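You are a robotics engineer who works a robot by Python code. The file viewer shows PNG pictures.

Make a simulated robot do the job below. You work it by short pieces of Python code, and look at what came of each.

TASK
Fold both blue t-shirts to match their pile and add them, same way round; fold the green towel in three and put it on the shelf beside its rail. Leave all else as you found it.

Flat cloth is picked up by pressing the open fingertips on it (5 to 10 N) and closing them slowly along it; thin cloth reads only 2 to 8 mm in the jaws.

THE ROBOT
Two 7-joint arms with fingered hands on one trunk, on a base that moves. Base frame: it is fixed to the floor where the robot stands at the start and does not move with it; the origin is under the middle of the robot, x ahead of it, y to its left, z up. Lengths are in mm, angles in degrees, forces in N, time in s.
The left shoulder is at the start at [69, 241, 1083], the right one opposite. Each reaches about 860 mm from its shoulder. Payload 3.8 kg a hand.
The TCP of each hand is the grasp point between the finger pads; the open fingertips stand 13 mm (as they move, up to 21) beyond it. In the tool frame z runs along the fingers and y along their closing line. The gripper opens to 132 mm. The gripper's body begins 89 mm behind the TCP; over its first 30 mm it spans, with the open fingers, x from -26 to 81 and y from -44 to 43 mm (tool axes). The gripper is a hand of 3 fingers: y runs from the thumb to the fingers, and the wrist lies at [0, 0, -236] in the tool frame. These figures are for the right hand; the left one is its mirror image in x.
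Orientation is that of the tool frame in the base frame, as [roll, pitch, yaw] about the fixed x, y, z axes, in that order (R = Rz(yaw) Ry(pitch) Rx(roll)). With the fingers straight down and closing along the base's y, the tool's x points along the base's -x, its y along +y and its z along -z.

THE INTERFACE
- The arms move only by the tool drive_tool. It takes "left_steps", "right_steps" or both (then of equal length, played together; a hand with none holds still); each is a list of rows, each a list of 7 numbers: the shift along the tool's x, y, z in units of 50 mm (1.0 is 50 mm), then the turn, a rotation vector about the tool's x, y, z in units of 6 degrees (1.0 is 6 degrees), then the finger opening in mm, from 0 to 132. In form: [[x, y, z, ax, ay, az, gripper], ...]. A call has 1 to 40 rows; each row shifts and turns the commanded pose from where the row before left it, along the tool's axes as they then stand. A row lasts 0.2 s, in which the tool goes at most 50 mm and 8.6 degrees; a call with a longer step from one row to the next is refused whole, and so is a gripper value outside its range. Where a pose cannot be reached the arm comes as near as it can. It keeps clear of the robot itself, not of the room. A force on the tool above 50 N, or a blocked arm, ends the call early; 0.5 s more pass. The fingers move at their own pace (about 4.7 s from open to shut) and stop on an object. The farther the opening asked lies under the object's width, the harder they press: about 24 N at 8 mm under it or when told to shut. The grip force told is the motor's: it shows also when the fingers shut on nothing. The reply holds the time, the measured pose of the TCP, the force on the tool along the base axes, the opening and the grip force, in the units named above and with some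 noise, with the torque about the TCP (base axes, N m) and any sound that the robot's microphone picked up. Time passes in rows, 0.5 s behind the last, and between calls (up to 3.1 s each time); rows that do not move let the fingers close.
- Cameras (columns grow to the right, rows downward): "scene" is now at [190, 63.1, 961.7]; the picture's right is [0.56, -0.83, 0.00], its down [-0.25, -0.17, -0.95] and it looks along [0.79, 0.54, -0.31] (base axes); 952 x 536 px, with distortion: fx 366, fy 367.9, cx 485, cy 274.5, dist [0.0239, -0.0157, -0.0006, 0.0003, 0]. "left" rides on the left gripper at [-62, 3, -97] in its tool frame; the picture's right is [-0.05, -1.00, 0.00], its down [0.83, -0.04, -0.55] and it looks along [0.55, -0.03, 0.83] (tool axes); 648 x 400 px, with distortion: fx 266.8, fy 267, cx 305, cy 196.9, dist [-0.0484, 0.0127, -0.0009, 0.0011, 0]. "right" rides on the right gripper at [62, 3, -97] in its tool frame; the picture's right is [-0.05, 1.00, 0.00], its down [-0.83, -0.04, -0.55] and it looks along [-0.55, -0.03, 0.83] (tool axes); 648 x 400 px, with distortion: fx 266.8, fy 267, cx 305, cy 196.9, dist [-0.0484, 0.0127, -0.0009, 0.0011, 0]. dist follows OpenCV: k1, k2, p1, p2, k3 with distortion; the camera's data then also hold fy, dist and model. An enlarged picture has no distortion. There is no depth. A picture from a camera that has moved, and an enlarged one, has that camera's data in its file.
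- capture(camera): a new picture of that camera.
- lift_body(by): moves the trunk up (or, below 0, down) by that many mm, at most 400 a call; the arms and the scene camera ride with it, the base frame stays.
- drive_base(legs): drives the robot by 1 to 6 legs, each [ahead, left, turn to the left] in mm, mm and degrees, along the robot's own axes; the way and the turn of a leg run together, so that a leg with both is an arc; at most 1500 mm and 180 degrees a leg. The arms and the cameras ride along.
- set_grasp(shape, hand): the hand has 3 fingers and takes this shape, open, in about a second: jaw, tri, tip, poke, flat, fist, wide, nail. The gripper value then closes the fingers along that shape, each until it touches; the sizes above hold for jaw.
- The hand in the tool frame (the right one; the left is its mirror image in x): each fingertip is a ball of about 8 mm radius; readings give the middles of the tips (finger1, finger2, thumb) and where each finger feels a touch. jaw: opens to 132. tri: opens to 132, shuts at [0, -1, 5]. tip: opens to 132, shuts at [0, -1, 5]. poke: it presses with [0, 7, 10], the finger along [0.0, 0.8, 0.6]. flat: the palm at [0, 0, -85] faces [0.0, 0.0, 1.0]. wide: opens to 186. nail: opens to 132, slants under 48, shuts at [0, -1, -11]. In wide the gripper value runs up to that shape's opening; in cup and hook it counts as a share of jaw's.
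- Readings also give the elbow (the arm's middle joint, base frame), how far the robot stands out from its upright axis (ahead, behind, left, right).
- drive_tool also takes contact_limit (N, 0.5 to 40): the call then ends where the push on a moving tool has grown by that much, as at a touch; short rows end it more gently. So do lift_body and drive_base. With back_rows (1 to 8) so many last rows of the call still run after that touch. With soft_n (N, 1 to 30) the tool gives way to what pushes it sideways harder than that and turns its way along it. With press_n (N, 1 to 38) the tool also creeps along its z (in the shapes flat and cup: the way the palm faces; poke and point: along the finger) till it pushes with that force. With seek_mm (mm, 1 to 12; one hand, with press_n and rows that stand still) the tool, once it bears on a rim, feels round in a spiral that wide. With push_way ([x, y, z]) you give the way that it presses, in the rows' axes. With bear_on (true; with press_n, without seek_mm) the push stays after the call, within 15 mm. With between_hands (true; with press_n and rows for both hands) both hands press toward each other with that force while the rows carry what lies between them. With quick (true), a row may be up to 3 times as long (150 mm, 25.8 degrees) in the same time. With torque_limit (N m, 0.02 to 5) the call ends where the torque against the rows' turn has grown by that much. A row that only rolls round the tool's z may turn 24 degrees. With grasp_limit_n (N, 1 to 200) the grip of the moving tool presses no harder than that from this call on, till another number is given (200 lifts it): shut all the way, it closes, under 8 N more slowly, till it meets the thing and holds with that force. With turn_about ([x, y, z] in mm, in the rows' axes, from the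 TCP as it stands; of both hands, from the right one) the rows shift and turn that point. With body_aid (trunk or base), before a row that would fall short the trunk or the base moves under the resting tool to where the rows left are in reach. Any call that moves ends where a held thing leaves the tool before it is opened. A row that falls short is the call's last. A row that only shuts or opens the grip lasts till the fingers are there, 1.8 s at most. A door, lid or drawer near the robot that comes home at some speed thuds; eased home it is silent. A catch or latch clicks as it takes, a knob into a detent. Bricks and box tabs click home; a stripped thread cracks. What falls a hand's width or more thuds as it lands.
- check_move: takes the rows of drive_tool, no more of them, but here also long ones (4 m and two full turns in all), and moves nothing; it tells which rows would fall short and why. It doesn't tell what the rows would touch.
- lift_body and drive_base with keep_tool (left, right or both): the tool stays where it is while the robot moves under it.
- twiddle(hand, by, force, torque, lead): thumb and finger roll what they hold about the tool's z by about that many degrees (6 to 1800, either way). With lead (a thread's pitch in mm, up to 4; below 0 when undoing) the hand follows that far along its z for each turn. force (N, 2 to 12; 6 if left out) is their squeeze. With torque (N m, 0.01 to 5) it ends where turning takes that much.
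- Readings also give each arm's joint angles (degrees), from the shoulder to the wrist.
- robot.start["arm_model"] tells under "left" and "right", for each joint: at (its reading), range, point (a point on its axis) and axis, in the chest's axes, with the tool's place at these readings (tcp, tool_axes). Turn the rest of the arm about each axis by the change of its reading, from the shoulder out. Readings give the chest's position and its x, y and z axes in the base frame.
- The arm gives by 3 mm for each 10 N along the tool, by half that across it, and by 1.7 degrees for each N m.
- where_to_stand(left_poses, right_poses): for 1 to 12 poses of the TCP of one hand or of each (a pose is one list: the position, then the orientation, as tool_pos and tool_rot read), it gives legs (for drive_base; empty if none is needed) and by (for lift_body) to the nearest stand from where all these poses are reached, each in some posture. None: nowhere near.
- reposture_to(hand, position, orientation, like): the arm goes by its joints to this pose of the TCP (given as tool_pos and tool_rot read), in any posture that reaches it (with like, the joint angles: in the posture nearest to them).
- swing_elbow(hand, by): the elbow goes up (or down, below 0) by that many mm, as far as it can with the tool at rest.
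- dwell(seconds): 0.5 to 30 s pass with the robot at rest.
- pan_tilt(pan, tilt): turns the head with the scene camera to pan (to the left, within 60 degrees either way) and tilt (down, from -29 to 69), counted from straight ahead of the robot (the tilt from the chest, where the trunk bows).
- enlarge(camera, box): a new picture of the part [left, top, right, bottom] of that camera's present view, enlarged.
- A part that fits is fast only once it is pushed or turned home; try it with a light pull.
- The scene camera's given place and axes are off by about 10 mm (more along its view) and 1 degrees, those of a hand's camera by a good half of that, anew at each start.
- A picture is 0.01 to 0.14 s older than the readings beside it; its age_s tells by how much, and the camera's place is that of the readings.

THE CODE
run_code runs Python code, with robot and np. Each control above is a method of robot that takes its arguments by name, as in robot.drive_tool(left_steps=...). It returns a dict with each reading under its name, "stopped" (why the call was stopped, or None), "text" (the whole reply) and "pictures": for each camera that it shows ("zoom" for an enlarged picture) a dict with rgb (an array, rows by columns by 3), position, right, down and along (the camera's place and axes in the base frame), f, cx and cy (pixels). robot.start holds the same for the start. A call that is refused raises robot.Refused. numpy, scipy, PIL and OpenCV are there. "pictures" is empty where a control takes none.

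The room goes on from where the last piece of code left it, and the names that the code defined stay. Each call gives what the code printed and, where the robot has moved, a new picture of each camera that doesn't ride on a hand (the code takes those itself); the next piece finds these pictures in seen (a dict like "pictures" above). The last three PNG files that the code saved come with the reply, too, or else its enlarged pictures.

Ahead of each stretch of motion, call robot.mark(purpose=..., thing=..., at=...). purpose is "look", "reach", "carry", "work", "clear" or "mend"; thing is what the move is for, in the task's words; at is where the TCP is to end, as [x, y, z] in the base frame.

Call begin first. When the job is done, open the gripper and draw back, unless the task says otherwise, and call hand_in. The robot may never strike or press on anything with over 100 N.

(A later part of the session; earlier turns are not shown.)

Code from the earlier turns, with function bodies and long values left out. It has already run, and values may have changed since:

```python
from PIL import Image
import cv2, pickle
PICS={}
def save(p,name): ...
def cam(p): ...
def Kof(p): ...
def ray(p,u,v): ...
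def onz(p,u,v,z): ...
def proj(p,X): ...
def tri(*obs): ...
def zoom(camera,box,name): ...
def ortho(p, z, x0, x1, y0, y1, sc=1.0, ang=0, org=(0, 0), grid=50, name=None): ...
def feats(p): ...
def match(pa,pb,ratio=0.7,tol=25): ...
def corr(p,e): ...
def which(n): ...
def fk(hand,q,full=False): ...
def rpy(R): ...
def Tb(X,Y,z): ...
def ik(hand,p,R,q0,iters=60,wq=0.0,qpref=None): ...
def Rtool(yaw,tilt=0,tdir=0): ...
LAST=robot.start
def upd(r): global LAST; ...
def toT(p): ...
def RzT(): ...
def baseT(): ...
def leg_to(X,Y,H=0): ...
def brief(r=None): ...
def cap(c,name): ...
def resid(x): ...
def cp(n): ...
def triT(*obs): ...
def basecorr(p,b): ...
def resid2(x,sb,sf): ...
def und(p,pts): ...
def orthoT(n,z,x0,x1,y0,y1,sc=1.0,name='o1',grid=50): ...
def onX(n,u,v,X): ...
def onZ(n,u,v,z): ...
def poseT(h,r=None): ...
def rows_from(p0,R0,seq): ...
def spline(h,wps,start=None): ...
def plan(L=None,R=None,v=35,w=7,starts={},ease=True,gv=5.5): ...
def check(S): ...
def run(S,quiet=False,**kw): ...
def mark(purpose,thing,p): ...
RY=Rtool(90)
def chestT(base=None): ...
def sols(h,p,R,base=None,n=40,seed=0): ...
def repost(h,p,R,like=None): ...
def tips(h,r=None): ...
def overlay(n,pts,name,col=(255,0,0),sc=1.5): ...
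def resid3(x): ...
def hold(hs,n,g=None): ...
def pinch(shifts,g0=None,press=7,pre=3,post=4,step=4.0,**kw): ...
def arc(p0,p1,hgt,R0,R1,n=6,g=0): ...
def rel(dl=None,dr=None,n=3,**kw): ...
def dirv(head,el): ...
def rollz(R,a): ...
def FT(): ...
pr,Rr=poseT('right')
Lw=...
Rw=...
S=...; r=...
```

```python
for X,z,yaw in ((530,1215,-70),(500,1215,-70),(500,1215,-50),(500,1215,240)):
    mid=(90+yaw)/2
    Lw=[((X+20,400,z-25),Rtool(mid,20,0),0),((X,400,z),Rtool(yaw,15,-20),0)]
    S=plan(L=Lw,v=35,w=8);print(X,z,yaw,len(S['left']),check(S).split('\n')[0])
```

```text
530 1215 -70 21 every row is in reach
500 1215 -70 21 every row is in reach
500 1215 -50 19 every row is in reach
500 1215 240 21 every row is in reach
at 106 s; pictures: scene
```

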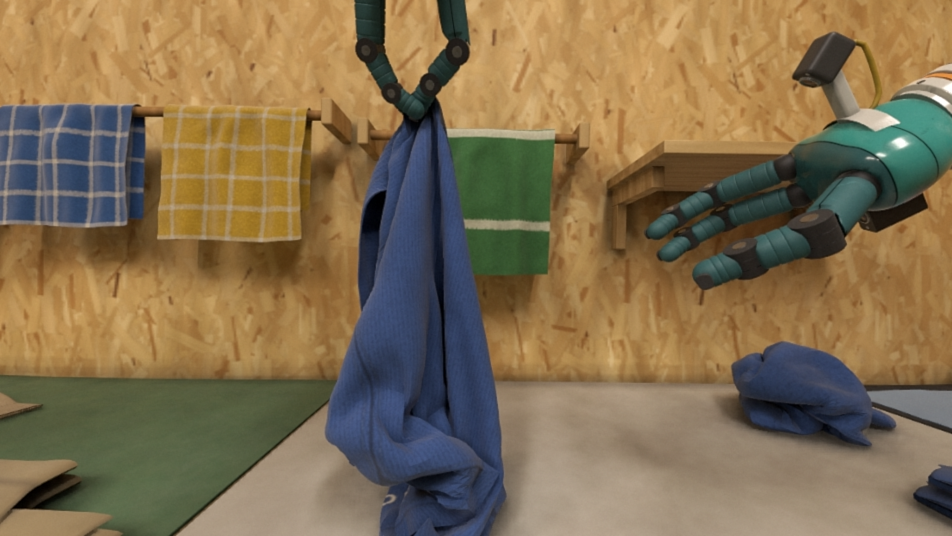

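```python
Lw=[((555,400,1195),Rtool(10,20,0),0),((540,400,1220),Rtool(-75,15,-20),0)]
Rw=[((505,200,1050),Rtool(0,75,75),70),((495,210,1075),Rtool(-15,88,75),65)]
S=plan(L=Lw,R=Rw,v=35,w=8);print(check(S))
r=run(S);r=upd(robot.dwell(seconds=0.8))
cap('right','right9');cap('scene','s9');zoom('scene',[300,90,560,370],'z1');
```

```text
left hand would fall short: row 21, 22 (row 21: joint 6, 7 at its end (1 is at the shoulder); short by 2.0 mm and 5.0 degrees; another posture of the arm reaches the last pose; with body_aid the robot looks for a place from which the rows are in reach)
left fingertips at the last pose, as now bent (base frame): [[446.0, 484.0, 1211.0], [462.0, 503.0, 1219.0], [451.0, 499.0, 1219.0]]
right fingertips at the last pose, as now bent (base frame): [[490.0, 306.0, 1087.0], [490.0, 305.0, 1063.0], [398.0, 310.0, 1075.0]]
t 110.6 stopped None baseT [ 68.5 336.7   0.1] chest [36.4, 350.7, 1091.6]
  left T [ 540.4  399.7 1217.7] z [ 0.26 -0.09 -0.96] y [ 0.39 -0.9   0.19] F [-0.8   0.06 -0.2 ] gap 0.0 grip 23.7 q [137.8, 50.1, -52.3, 85.6, -76.1, 115.4, -172.4] elb [ 417.  653. 1268.]
  right T [ 495.7  209.5 1074.1] z [ 0.26  0.96 -0.05] y [ 0.97 -0.26  0.01] F [ 0.    0.51 -0.7 ] gap 65.3 grip 0.0 q [30.1, 83.8, 1.4, 129.1, 154.7, -29.6, 23.5] elb [ 215. -217. 1040.]
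at 112 s; pictures: scene, right9.png, s9.png, z1.png
```

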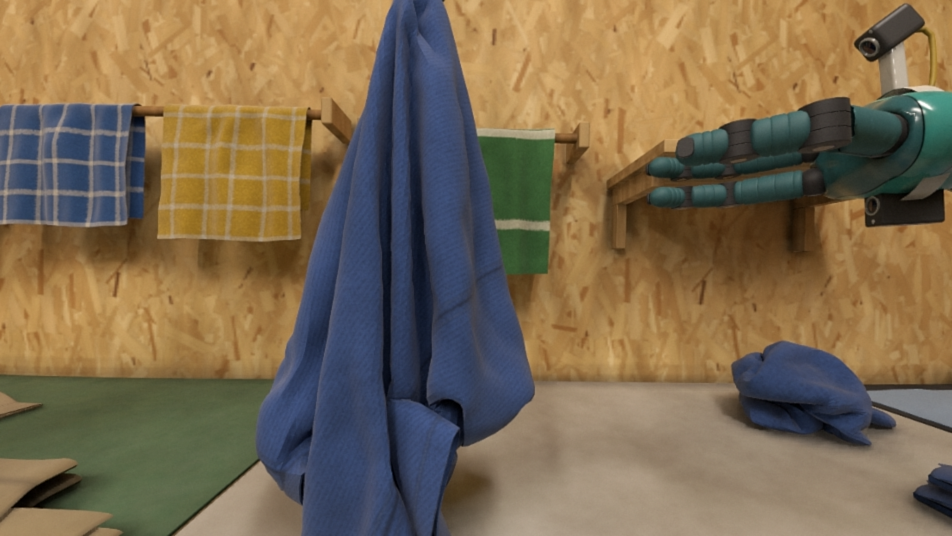

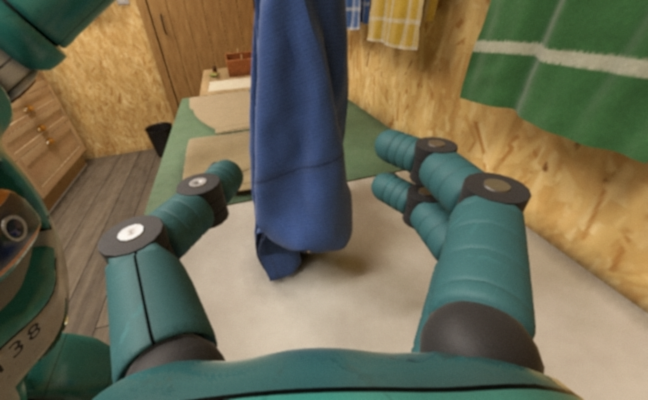

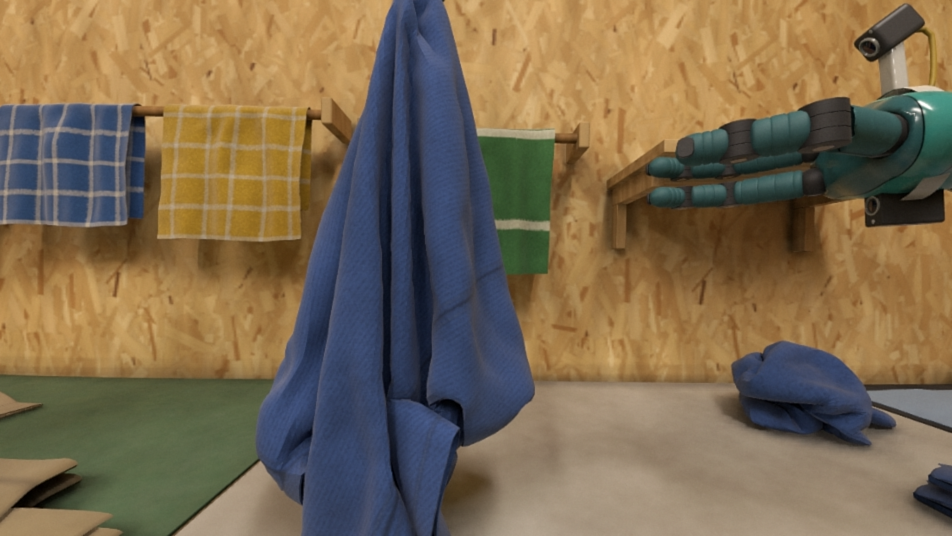

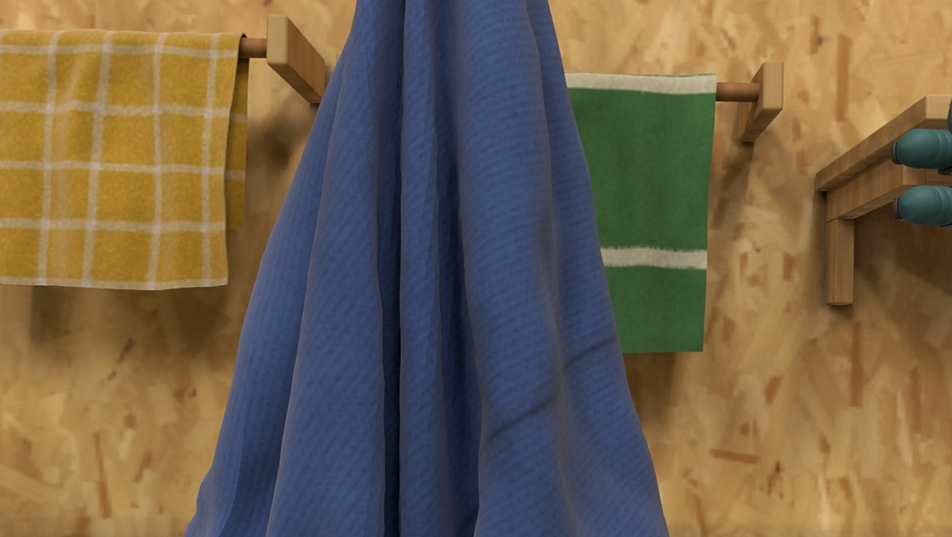

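```python
pl,Rl=poseT('left')
for hd,P in ((125,(570,300,1070)),(135,(580,320,1070)),(145,(590,340,1070))):
    Lw=[((490,410,1218),Rl,0),((460,420,1218),Rl,0)]
    Rw=[((550,235,1072),Rtool(10,85,100),65),(P,Rtool(hd-90,85,hd),65)]
    S=plan(L=Lw,R=Rw,v=25,w=7);print(hd,check(S).split('\n')[:2])
```

```text
125 ['every row is in reach', 'left fingertips at the last pose, as now bent (base frame): [[366.0, 488.0, 1210.0], [379.0, 509.0, 1217.0], [368.0, 503.0, 1217.0]]']
135 ['every row is in reach', 'left fingertips at the last pose, as now bent (base frame): [[366.0, 488.0, 1210.0], [379.0, 509.0, 1217.0], [368.0, 503.0, 1217.0]]']
145 ['right hand would fall short: row 11, 12 (row 11: joint 6 at its end (1 is at the shoulder); short by 15.0 mm and 5.0 degrees; no clear posture reaches the last pose from here; it does with the base 100.0 mm ahead and 0.0 to the left; it does with the tool turned by [10.0, 19.0, -21.0] degrees about the base axes; with body_aid the robot looks for a place from which the rows are in reach)', 'left fingertips at the last pose, as now bent (base frame): [[366.0, 488.0, 1210.0], [379.0, 509.0, 1217.0], [368.0, 503.0, 1217.0]]']
at 112 s; pictures: scene
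```

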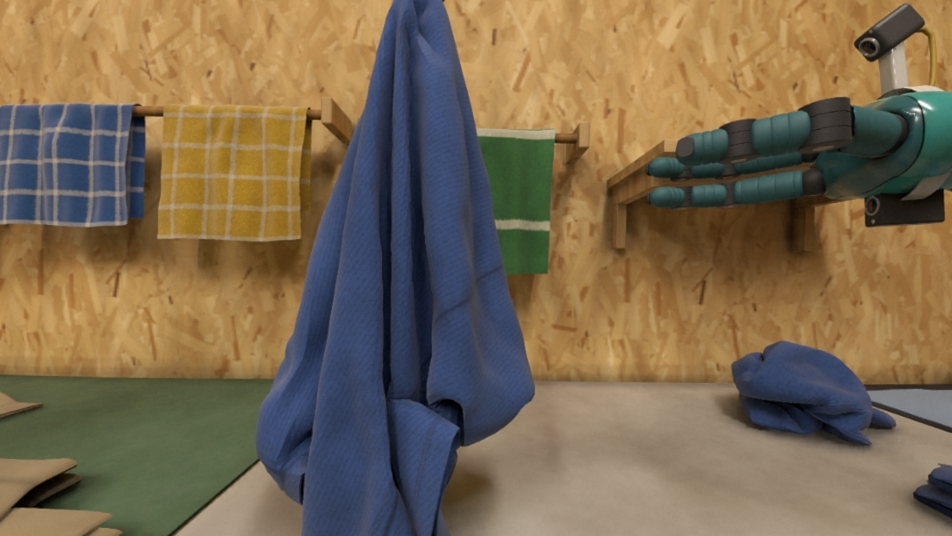

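```python
Lw=[((490,410,1218),Rl,0),((460,420,1218),Rl,0)]
Rw=[((545,240,1065),Rtool(10,87,100),65),((565,315,1055),Rtool(40,88,130),65)]
S=plan(L=Lw,R=Rw,v=25,w=7);mark('mend','hem corner of the blue t-shirt',Rw[-1][0])
r=run(S)
cap('right','right9');cap('scene','s9');zoom('right',[200,0,440,300],'z1');
```

```text
t 114.1 stopped None baseT [ 68.5 336.7   0.1] chest [36.3, 350.5, 1091.7]
  left T [ 460.   420.3 1217.7] z [ 0.26 -0.09 -0.96] y [ 0.38 -0.91  0.18] F [-0.35  0.28 -0.3 ] gap 0.0 grip 24.0 q [146.5, 61.1, -60.0, 101.7, -60.9, 108.8, -163.1] elb [ 373.  701. 1301.]
  right T [ 564.5  314.8 1055.4] z [-0.65  0.76 -0.03] y [0.76 0.65 0.  ] F [-0.14 -0.18 -0.7 ] gap 65.5 grip 0.1 q [87.4, 35.0, -28.5, 58.9, 143.9, -103.0, 16.8] elb [449.  22. 993.]
at 115 s; pictures: scene, right9.png, s9.png, z1.png
```

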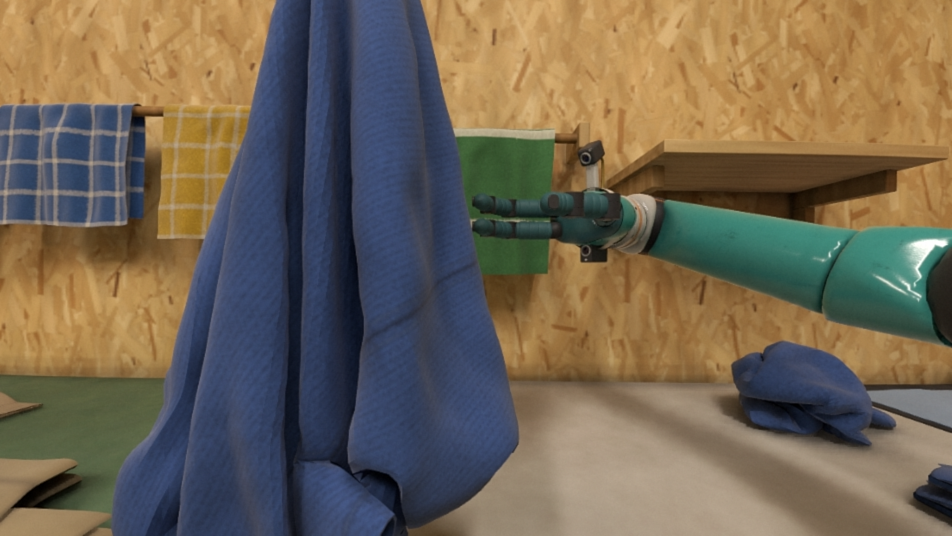

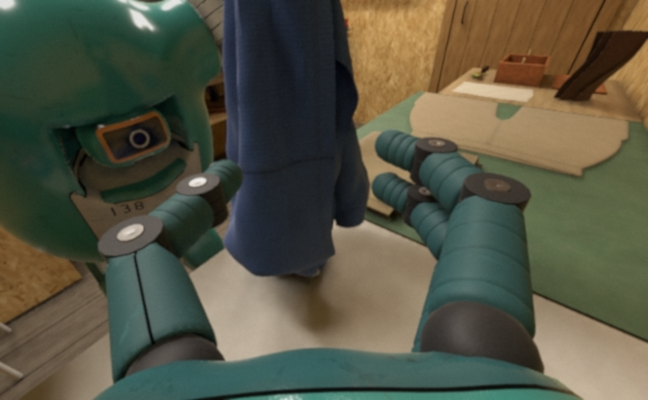

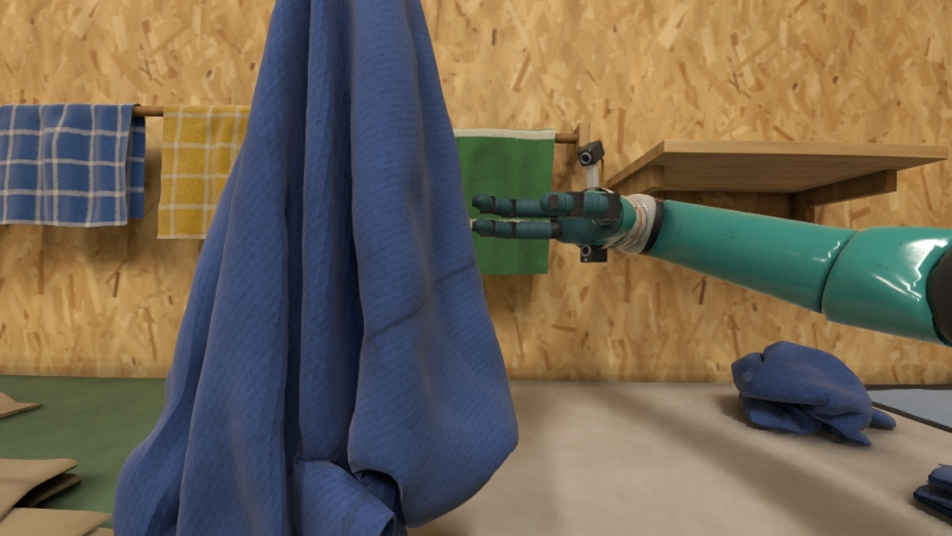

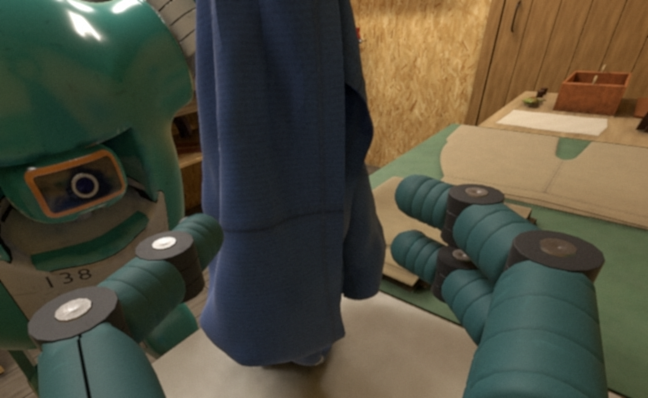

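```python
def zoomb(camera,box,name,gain=1.8):
    p=robot.enlarge(camera=camera,box=box)['pictures']['zoom'];p=dict(p);p['cam']=camera;PICS[name]=p
    im=np.asarray(p['rgb']).astype(float)/255;im=np.clip(im*gain,0,1)**0.85
    Image.fromarray((im*255).astype(np.uint8)).save(name+'.png');return p
zoomb('right',[270,110,390,200],'z1',2.2);zoomb('right',[270,0,400,120],'z2',2.2);zoomb('right',[260,180,390,290],'z3',2.2);
```

```text
at 115 s; pictures: z1.png, z2.png, z3.png
```

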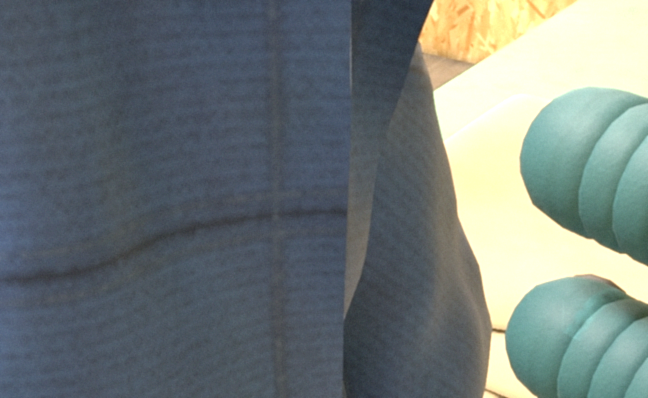

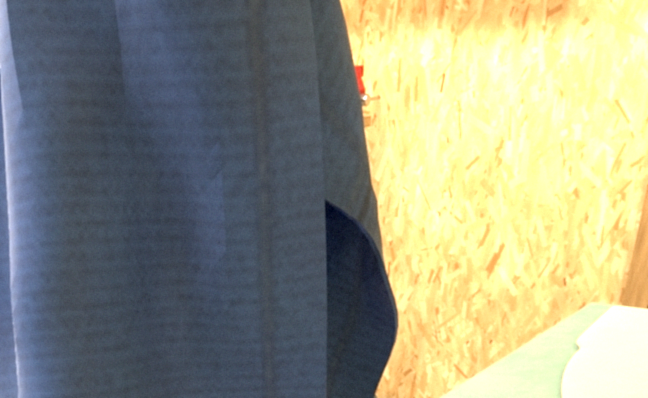

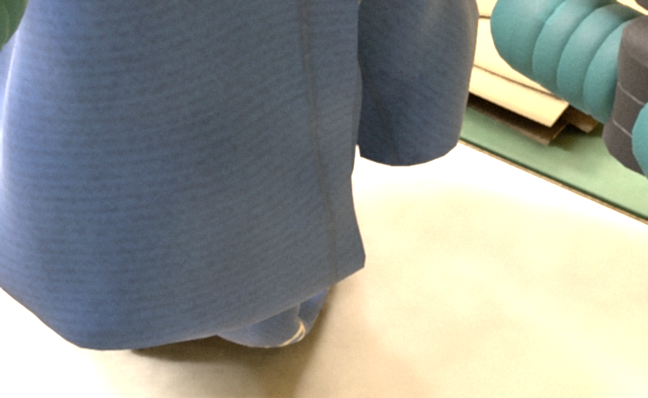

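```python
def rayT(n,u,v):
    o,w=ray(cp(n),u,v);return toT(o),toT(w)
o,w=rayT('z1',347,211);print(o,w,PICS['z1']['f'])
for d in (200,230,260,290,320): 
    P=o+w*d;print(d,P,np.linalg.norm(P-poseT('left')[0]),proj(cp('s9'),Tb(*P)))
print('seam at scene silhouette',rayT('s9',478,261))
for u,v in ((240,172),(280,168),(300,162),(320,158)): print(u,v,triT(('right9',u,v),('s9',478,261)),triT(('right9',u,v),('s9',436,292)))
```

```text
[ 635.26  231.44 1120.23] [-0.49  0.74 -0.46] 1171.1
200 [ 536.88  379.16 1028.03] 208.72630192736682 [[439.08 242.81]]
230 [ 522.12  401.32 1014.2 ] 213.59614091896321 [[407.08 259.33]]
260 [ 507.37  423.48 1000.37] 222.44089937480683 [[371.36 277.75]]
290 [492.61 445.64 986.55] 234.81183107729527 [[331.18 298.44]]
320 [477.85 467.79 972.72] 250.18640713090628 [[285.65 321.87]]
seam at scene silhouette (array([ 245.78,  345.26, 1006.25]), array([1.  , 0.01, 0.03]))
240 172 (array([ 464.,  346., 1010.]), [2.6, 2.6]) (array([434., 366., 992.]), [4.1, 4.1])
280 168 (array([ 504.,  351., 1017.]), [4.6, 4.6]) (array([476., 376., 996.]), [4.4, 4.4])
300 162 (array([ 520.,  353., 1021.]), [9.0, 9.0]) (array([ 494.,  381., 1000.]), [9.8, 9.8])
320 158 (array([ 536.,  355., 1025.]), [12.4, 12.4]) (array([ 512.,  386., 1002.]), [14.0, 14.0])
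at 115 s; pictures: none, as the robot has not moved
```

```python
PICS['cA']=PICS['z1']
Rg=Rtool(45,88,135)
S=plan(R=[((556,352,1012),Rg,60)],v=22);print(check(S).split('\n')[0])
r=run(S);p=cap('right','right10');zoomb('right',[220,20,440,200],'z1',2.0);cap('scene','s10');
```

```text
every row is in reach
t 116.2 stopped None baseT [ 68.5 336.7   0.1] chest [36.3, 350.6, 1091.7]
  left T [ 460.   420.3 1217.7] z [ 0.26 -0.09 -0.96] y [ 0.38 -0.91  0.18] F [-0.23  0.35 -0.4 ] gap 0.0 grip 24.2 q [146.5, 61.1, -60.0, 101.7, -60.9, 108.9, -163.1] elb [ 373.  701. 1301.]
  right T [ 557.   352.8 1012.4] z [-0.7   0.71 -0.03] y [ 0.71  0.7  -0.  ] F [-0.41 -0.53 -0.9 ] gap 59.3 grip 0.2 q [88.2, 28.0, -31.4, 52.1, 140.2, -105.9, 11.0] elb [452.  62. 982.]
at 116 s; pictures: scene, right10.png, z1.png, s10.png
```

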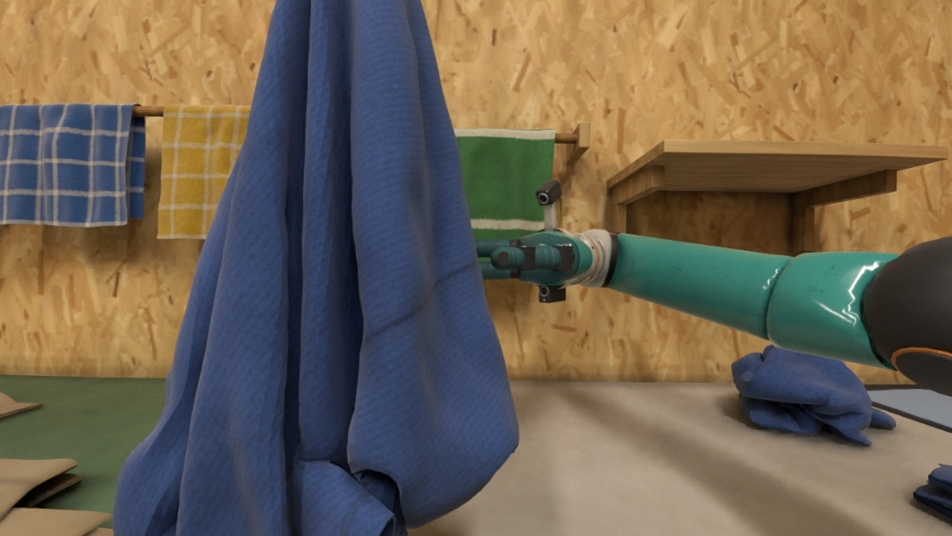

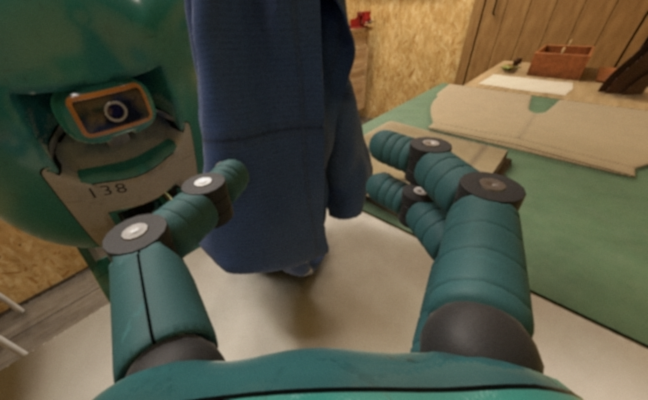

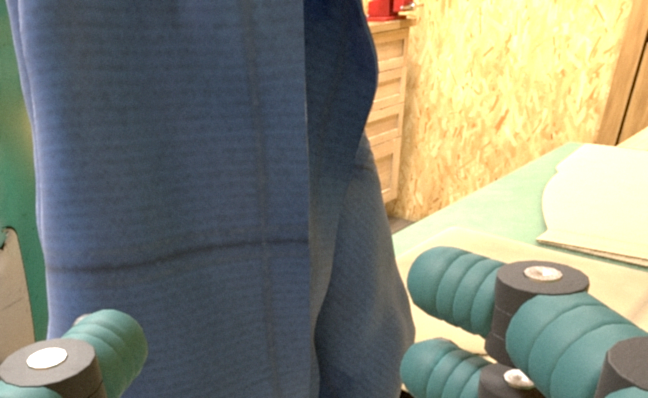

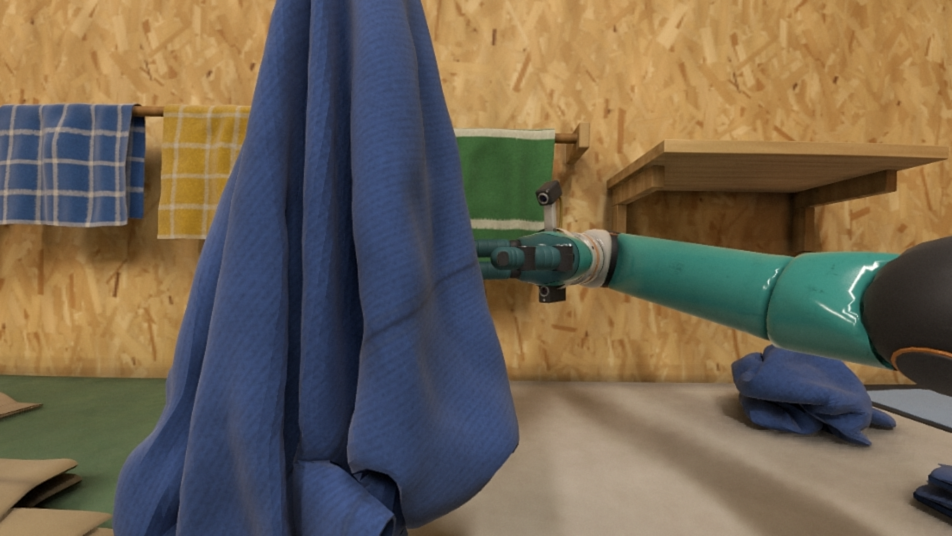

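```python
print('corner',triT(('cA',347,211),('z1',308,241)))
print('stitch',triT(('cA',277,216),('z1',265,242)))
print('kink',triT(('cA',195,231),('z1',200,248)),triT(('cA',60,279),('z1',112,268)))
```

```text
corner (array([ 513.,  414., 1006.]), [0.3, 0.3])
stitch (array([ 502.,  405., 1006.]), [0.1, 0.1])
kink (array([ 503.,  378., 1014.]), [1.0, 1.0]) (array([ 492.,  353., 1012.]), [0.1, 0.1])
at 116 s; pictures: none, as the robot has not moved
```

```python
print('hem bulge',triT(('z2',397,320),('z1',378,70)))
print('far low corner',triT(('right9',362,222),('right10',361,212)),triT(('right9',340,226),('right10',335,217)))
print('B low corner',triT(('right9',334,252),('right10',327,250)))
zoomb('right',[300,40,400,150],'z3',2.2);
```

```text
hem bulge (array([ 510.,  454., 1051.]), [0.5, 0.5])
far low corner (array([532., 443., 919.]), [0.8, 0.8]) (array([506., 438., 902.]), [0.5, 0.5])
B low corner (array([507., 424., 868.]), [0.6, 0.6])
at 116 s; pictures: z3.png
```

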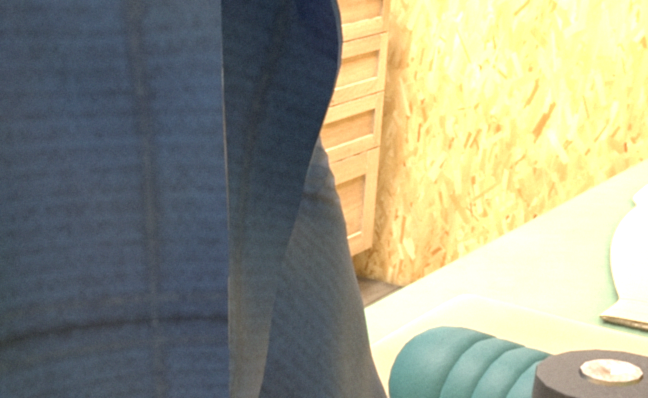

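```python
Lw=[((475,418,1222),Rtool(-15,12,-15),0),((505,412,1226),Rtool(40,12,-15),0),((535,405,1228),Rtool(95,15,-15),0),((550,400,1228),Rtool(145,15,-15),0)]
Rw=[((565,290,1020),Rtool(25,88,115),50),((520,255,1025),Rtool(5,88,95),45),((475,260,1030),Rtool(-12,88,78),45),((460,275,1030),Rtool(-22,88,68),45)]
S=plan(L=Lw,R=Rw,v=25,w=8.3);print(len(S['left']),check(S).split('\n')[0])
```

```text
27 every row is in reach
at 116 s; pictures: scene
```

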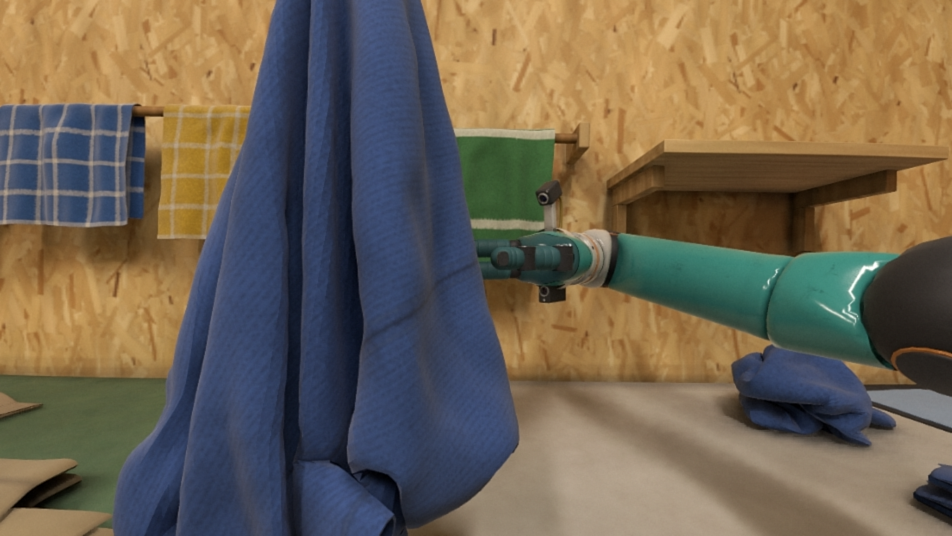

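```python
mark('mend','hem corner of the blue t-shirt',Rw[-1][0])
r=run(S)
cap('right','right11');cap('scene','s11');zoomb('scene',[300,150,540,400],'z1',1.4);
```

```text
t 122.2 stopped None baseT [ 68.5 336.7   0.1] chest [36.3, 350.4, 1092.3]
  left T [ 550.   400.  1228.1] z [ 0.25 -0.07 -0.97] y [-0.79  0.56 -0.24] F [ 0.1  -0.02 -0.7 ] gap 0.0 grip 23.9 q [160.6, 54.6, -90.4, 81.1, -57.3, 97.5, 27.0] elb [ 352.  656. 1347.]
  right T [ 461.6  272.4 1029.1] z [ 0.36  0.93 -0.03] y [ 0.93 -0.36  0.  ] F [-0.25  0.77 -0.6 ] gap 45.5 grip 0.0 q [30.1, 53.7, -0.1, 143.8, 87.8, -35.8, 74.0] elb [ 215. -151.  887.]
at 122 s; pictures: scene, right11.png, s11.png, z1.png
```

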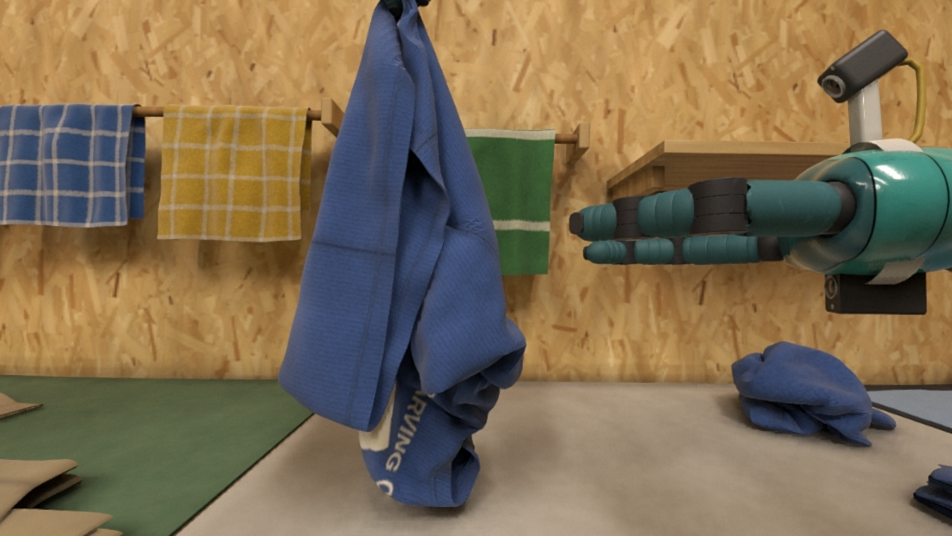

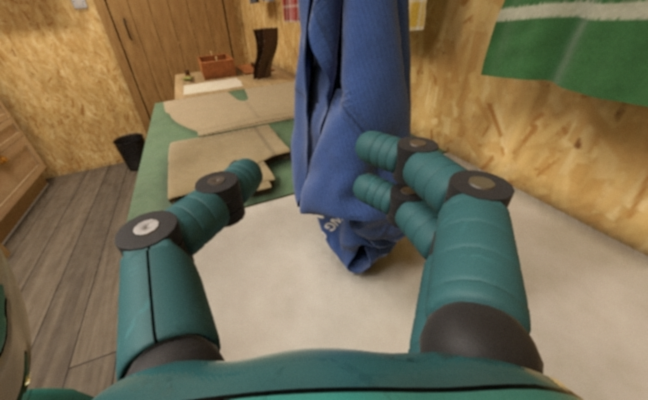

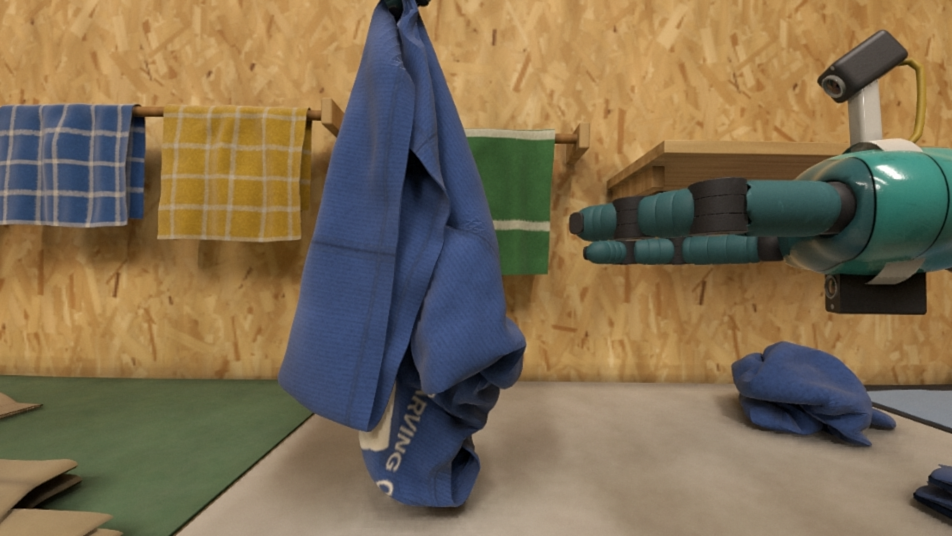

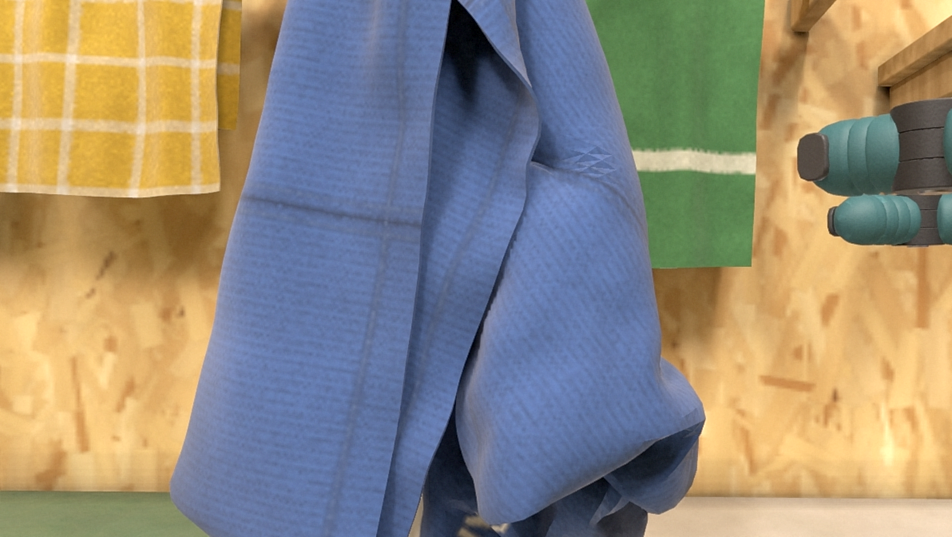

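```python
zoomb('scene',[350,200,470,290],'z1',1.4);zoomb('right',[260,60,380,170],'z2',1.8);
def epi(na,u,v,nb,name,ds):
    o,w=rayT(na,u,v);pts=[o+w*d for d in ds];im=np.array(Image.open(name+'.png'))
    for d,(a,b),P in zip(ds,proj(cp(nb),[Tb(*p) for p in pts]),pts):
        cv2.circle(im,(int(a),int(b)),2,(255,0,0),-1);cv2.putText(im,str(d),(int(a)-10,int(b)-6),0,0.35,(255,255,0),1)
    Image.fromarray(im).save(name+'e.png');return o,w
print(epi('s11',396,254,'z2','z2',list(range(240,320,10))))
```

```text
(array([ 245.9 ,  345.34, 1006.85]), array([0.97, 0.23, 0.04]))
at 122 s; pictures: z1.png, z2.png, z2e.png
```

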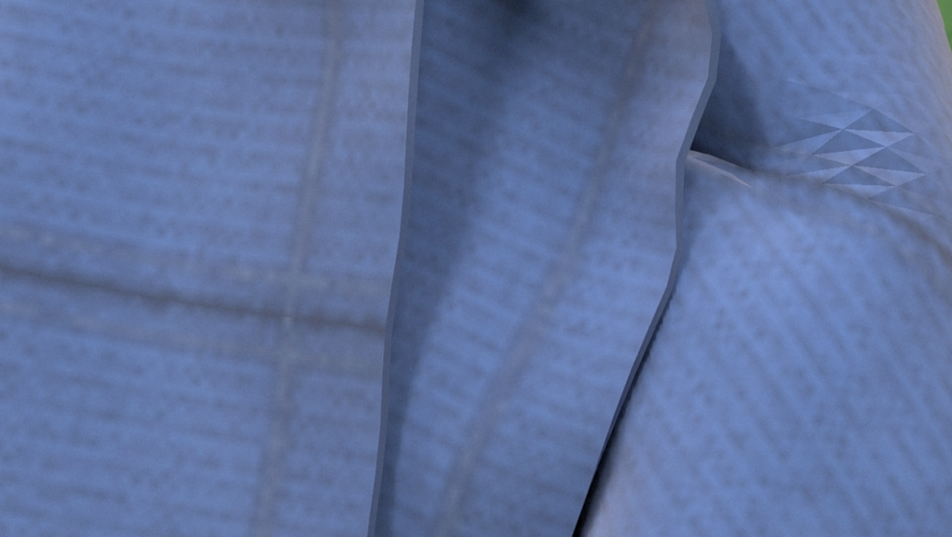

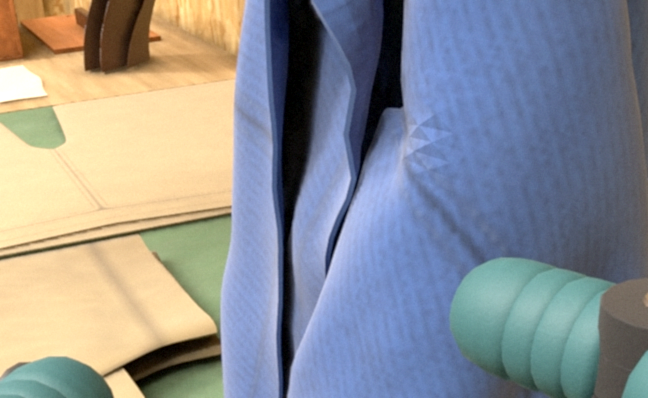

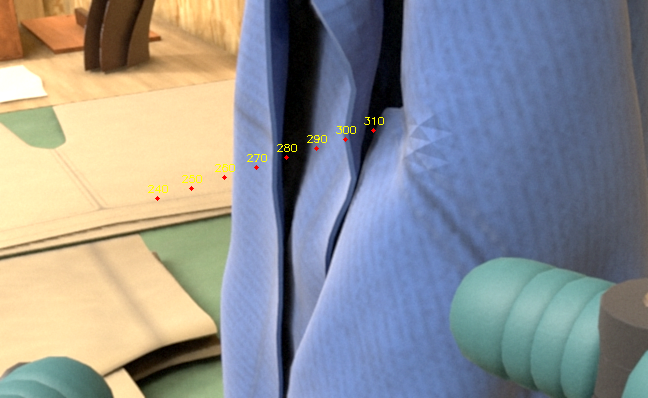

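```python
B=np.array([513.6,409,1022.]);Rg=Rtool(-28,89,62)
zg,yg=Rg[:,2],Rg[:,1]
S=plan(R=[(B-70*zg-13*yg,Rg,34),(B-22*zg-12*yg,Rg,30)],v=22);print(check(S).split('\n')[0])
r=run(S);print(r['right_fingertips'])
cap('right','right12');zoomb('right',[200,90,420,260],'z2',1.8);zoomb('scene',[320,180,560,330],'z1',1.4);
```

```text
right hand would fall short: row 1, 2, 3, 4 (row 1: joint 4 at its end (1 is at the shoulder); short by 7.0 mm and 1.0 degrees; another posture of the arm reaches the last pose; with body_aid the robot looks for a place from which the rows are in reach)
t 123.1 stopped None baseT [ 68.5 336.7   0.1] chest [36.2, 350.6, 1092.2]
  left T [ 549.9  400.1 1227.9] z [ 0.25 -0.07 -0.97] y [-0.79  0.56 -0.24] F [ 0.16  0.27 -0.7 ] gap 0.0 grip 23.8 q [160.6, 54.6, -90.3, 81.1, -57.3, 97.5, 26.9] elb [ 352.  656. 1347.]
  right T [ 462.4  276.  1029.2] z [ 0.36  0.93 -0.03] y [ 0.93 -0.36  0.  ] F [-0.18  0.65 -0.6 ] gap 43.7 grip 0.0 q [30.8, 51.2, 0.0, 143.8, 86.3, -38.2, 74.6] elb [ 218. -141.  876.]
[[11.9, 29.3, 5.3], [-11.7, 30.0, 4.6], [-0.1, -31.2, 4.1]]
at 123 s; pictures: scene, right12.png, z2.png, z1.png
```

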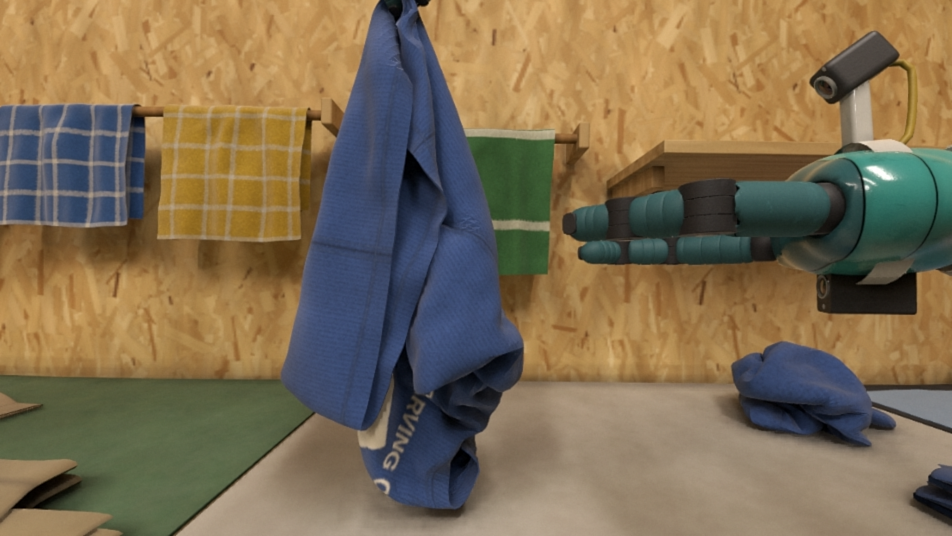

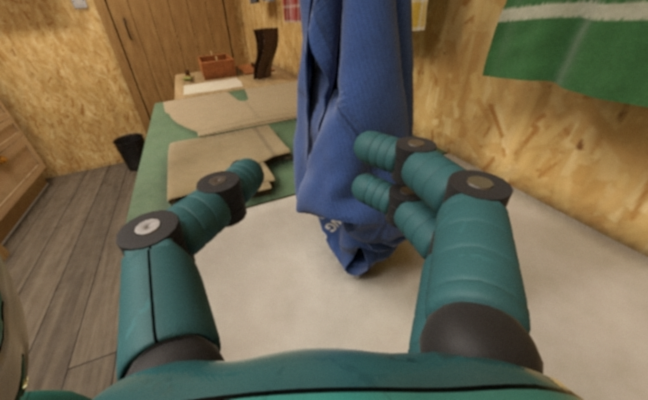

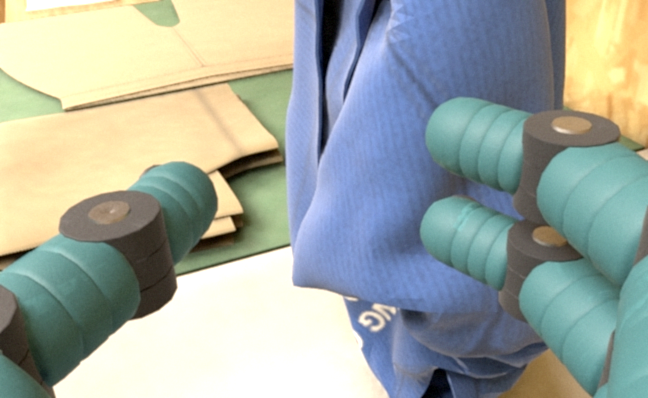

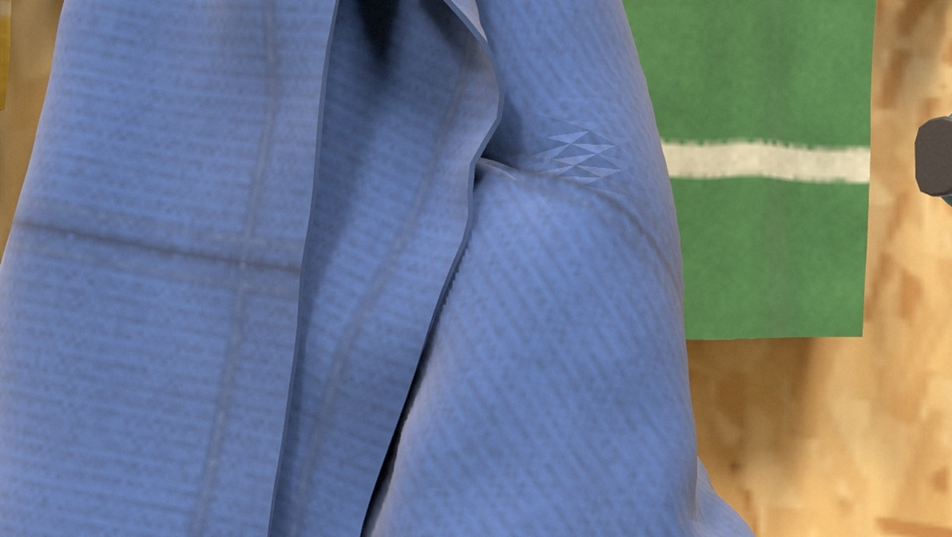

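```python
print(LAST['text'][-420:])
def go(S,force=False,**kw):
    c=check({k:s[:40] for k,s in S.items()}) if len(next(iter(S.values())))<=40 else check({k:s[1::2][:39]+s[-1:] for k,s in S.items()})
    if not c.startswith('every row') and not force:
        print('NOT RUN:',[l for l in c.split('\n') if 'fingertips' not in l]);return None
    return run(S,**kw)
pl,Rl=poseT('left');d=np.array([40,15,0.]);B=np.array([513.6,411,1022.])+d
Rg=Rtool(-26,89,64);zg,yg=Rg[:,2],Rg[:,1]
S=plan(L=[(pl+d*0.7,Rl,0),(pl+d,Rl,0)],R=[(B-110*zg-8*yg,Rtool(-23,89,67),36),(B-28*zg-12*yg,Rg,30)],v=18)
r=go(S)
if r:
    cap('right','right12');zoomb('right',[200,90,420,260],'z2',1.8);zoomb('scene',[320,180,560,330],'z1',1.4);
```

```text
oint 4 at its end (1 is at the shoulder); short by 7.0 mm and 1.0 degrees)
right joints allow a turn about the tool's z of: [100.0, -240.0]
trunk travel left (down, up): [-392.0, 90.0]
robot x, y, heading: [0.6, 343.6, 11.5]
stands out: [520.0, 280.0, 390.0, 550.0]
chest position: [36.2, 350.6, 1092.2]
chest axes: [[0.8888, 0.183, -0.4202], [-0.2017, 0.9794, 0.0], [0.4116, 0.0848, 0.9074]]
head pan, tilt: [0.0, -0.1]
t 125.1 stopped stopped in row 8 (right hand): the arm was blocked (forearm on something outside); the commanded pose is now the measured one baseT [ 68.41 336.72   0.1 ] chest [35.2, 350.3, 1092.3]
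  left T [ 582.9  413.  1228.7] z [ 0.25 -0.07 -0.97] y [-0.79  0.56 -0.24] F [ 0.14  0.18 -0.2 ] gap 0.0 grip 24.0 q [158.1, 53.2, -90.7, 74.4, -59.6, 98.3, 21.1] elb [ 363.  651. 1339.]
  right T [ 508.6  352.5 1022.1] z [ 0.4   0.91 -0.02] y [ 0.91 -0.4   0.  ] F [-0.18  0.65 -0.2 ] gap 29.9 grip 5.5 q [45.0, 38.2, -15.6, 137.0, 60.8, -41.8, 87.6] elb [288. -65. 844.]
at 126 s; pictures: scene, right12.png, z2.png, z1.png
```

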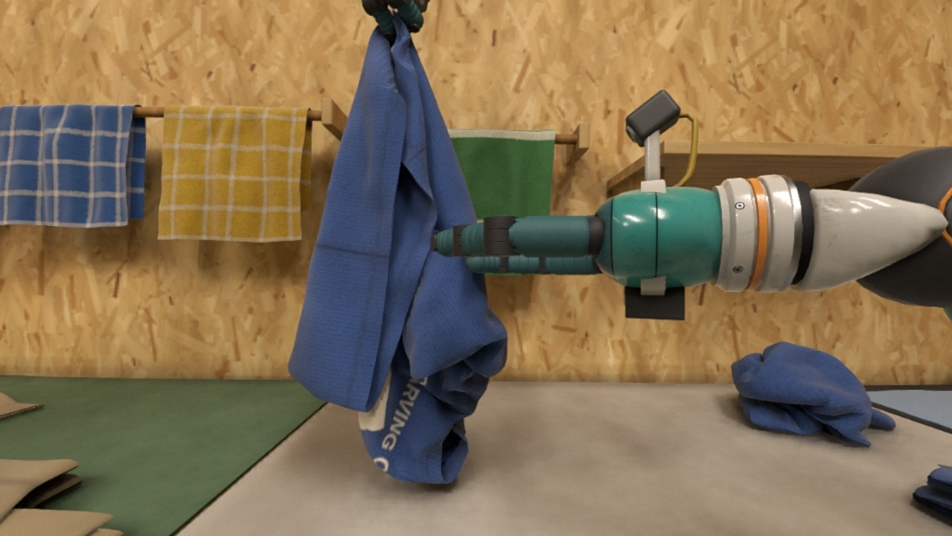

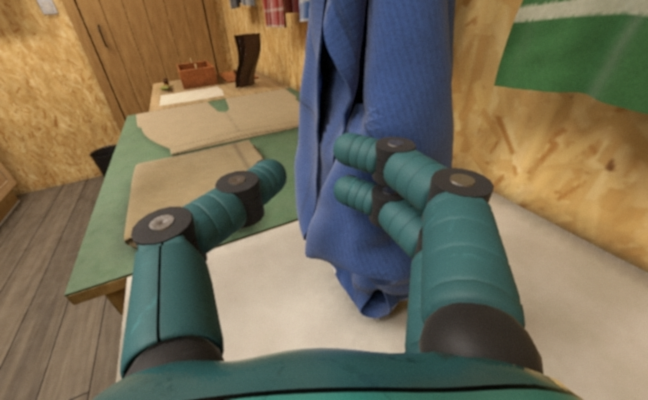

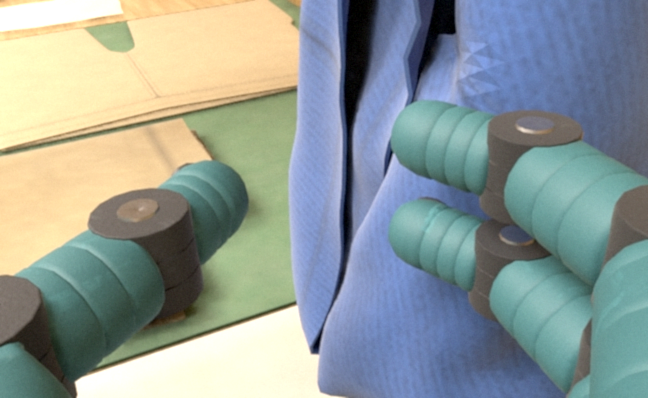

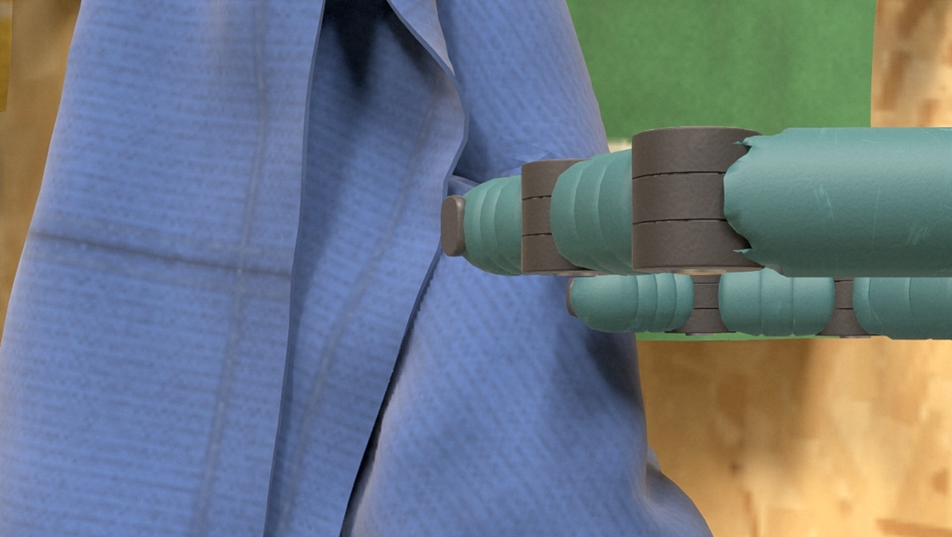

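```python
print(LAST['text'][-300:])
mark('mend','right elbow clear of the table',poseT('right')[0])
r=upd(robot.swing_elbow(hand='right',by=220));brief()
s=cap('scene','s12');
a=np.asarray(PICS['s9']['rgb'])[440:536,860:952];b=np.asarray(s['rgb'])[440:536,860:952]
Image.fromarray(cv2.resize(np.concatenate([a,b],1).astype(np.uint8),None,fx=4,fy=4)).save('cmp.png')
```

```text
chest position: [35.2, 350.3, 1092.3]
chest axes: [[0.8891, 0.183, -0.4195], [-0.2016, 0.9795, -0.0002], [0.4108, 0.0847, 0.9078]]
head pan, tilt: [0.0, -0.1]
stops so far: 1
stopped in row 8 (right hand): the arm was blocked (forearm on something outside); the commanded pose is now the measured one
t 127.9 stopped None baseT [ 68.5 336.7   0.1] chest [36.1, 350.5, 1093.3]
  left T [ 583.6  413.1 1228.6] z [ 0.25 -0.07 -0.97] y [-0.79  0.56 -0.24] F [-0.53  0.41 -0.5 ] gap 0.0 grip 23.1 q [158.0, 53.3, -90.8, 74.5, -59.6, 98.2, 21.2] elb [ 362.  651. 1340.]
  right T [ 508.6  352.4 1021.8] z [ 0.4   0.92 -0.02] y [ 0.92 -0.4   0.  ] F [-0.27  0.67 -0.5 ] gap 31.2 grip 0.0 q [69.7, 71.1, -52.1, 138.3, -1.7, -15.1, 167.4] elb [ 339. -154. 1022.]
at 128 s; pictures: scene, s12.png, cmp.png
```

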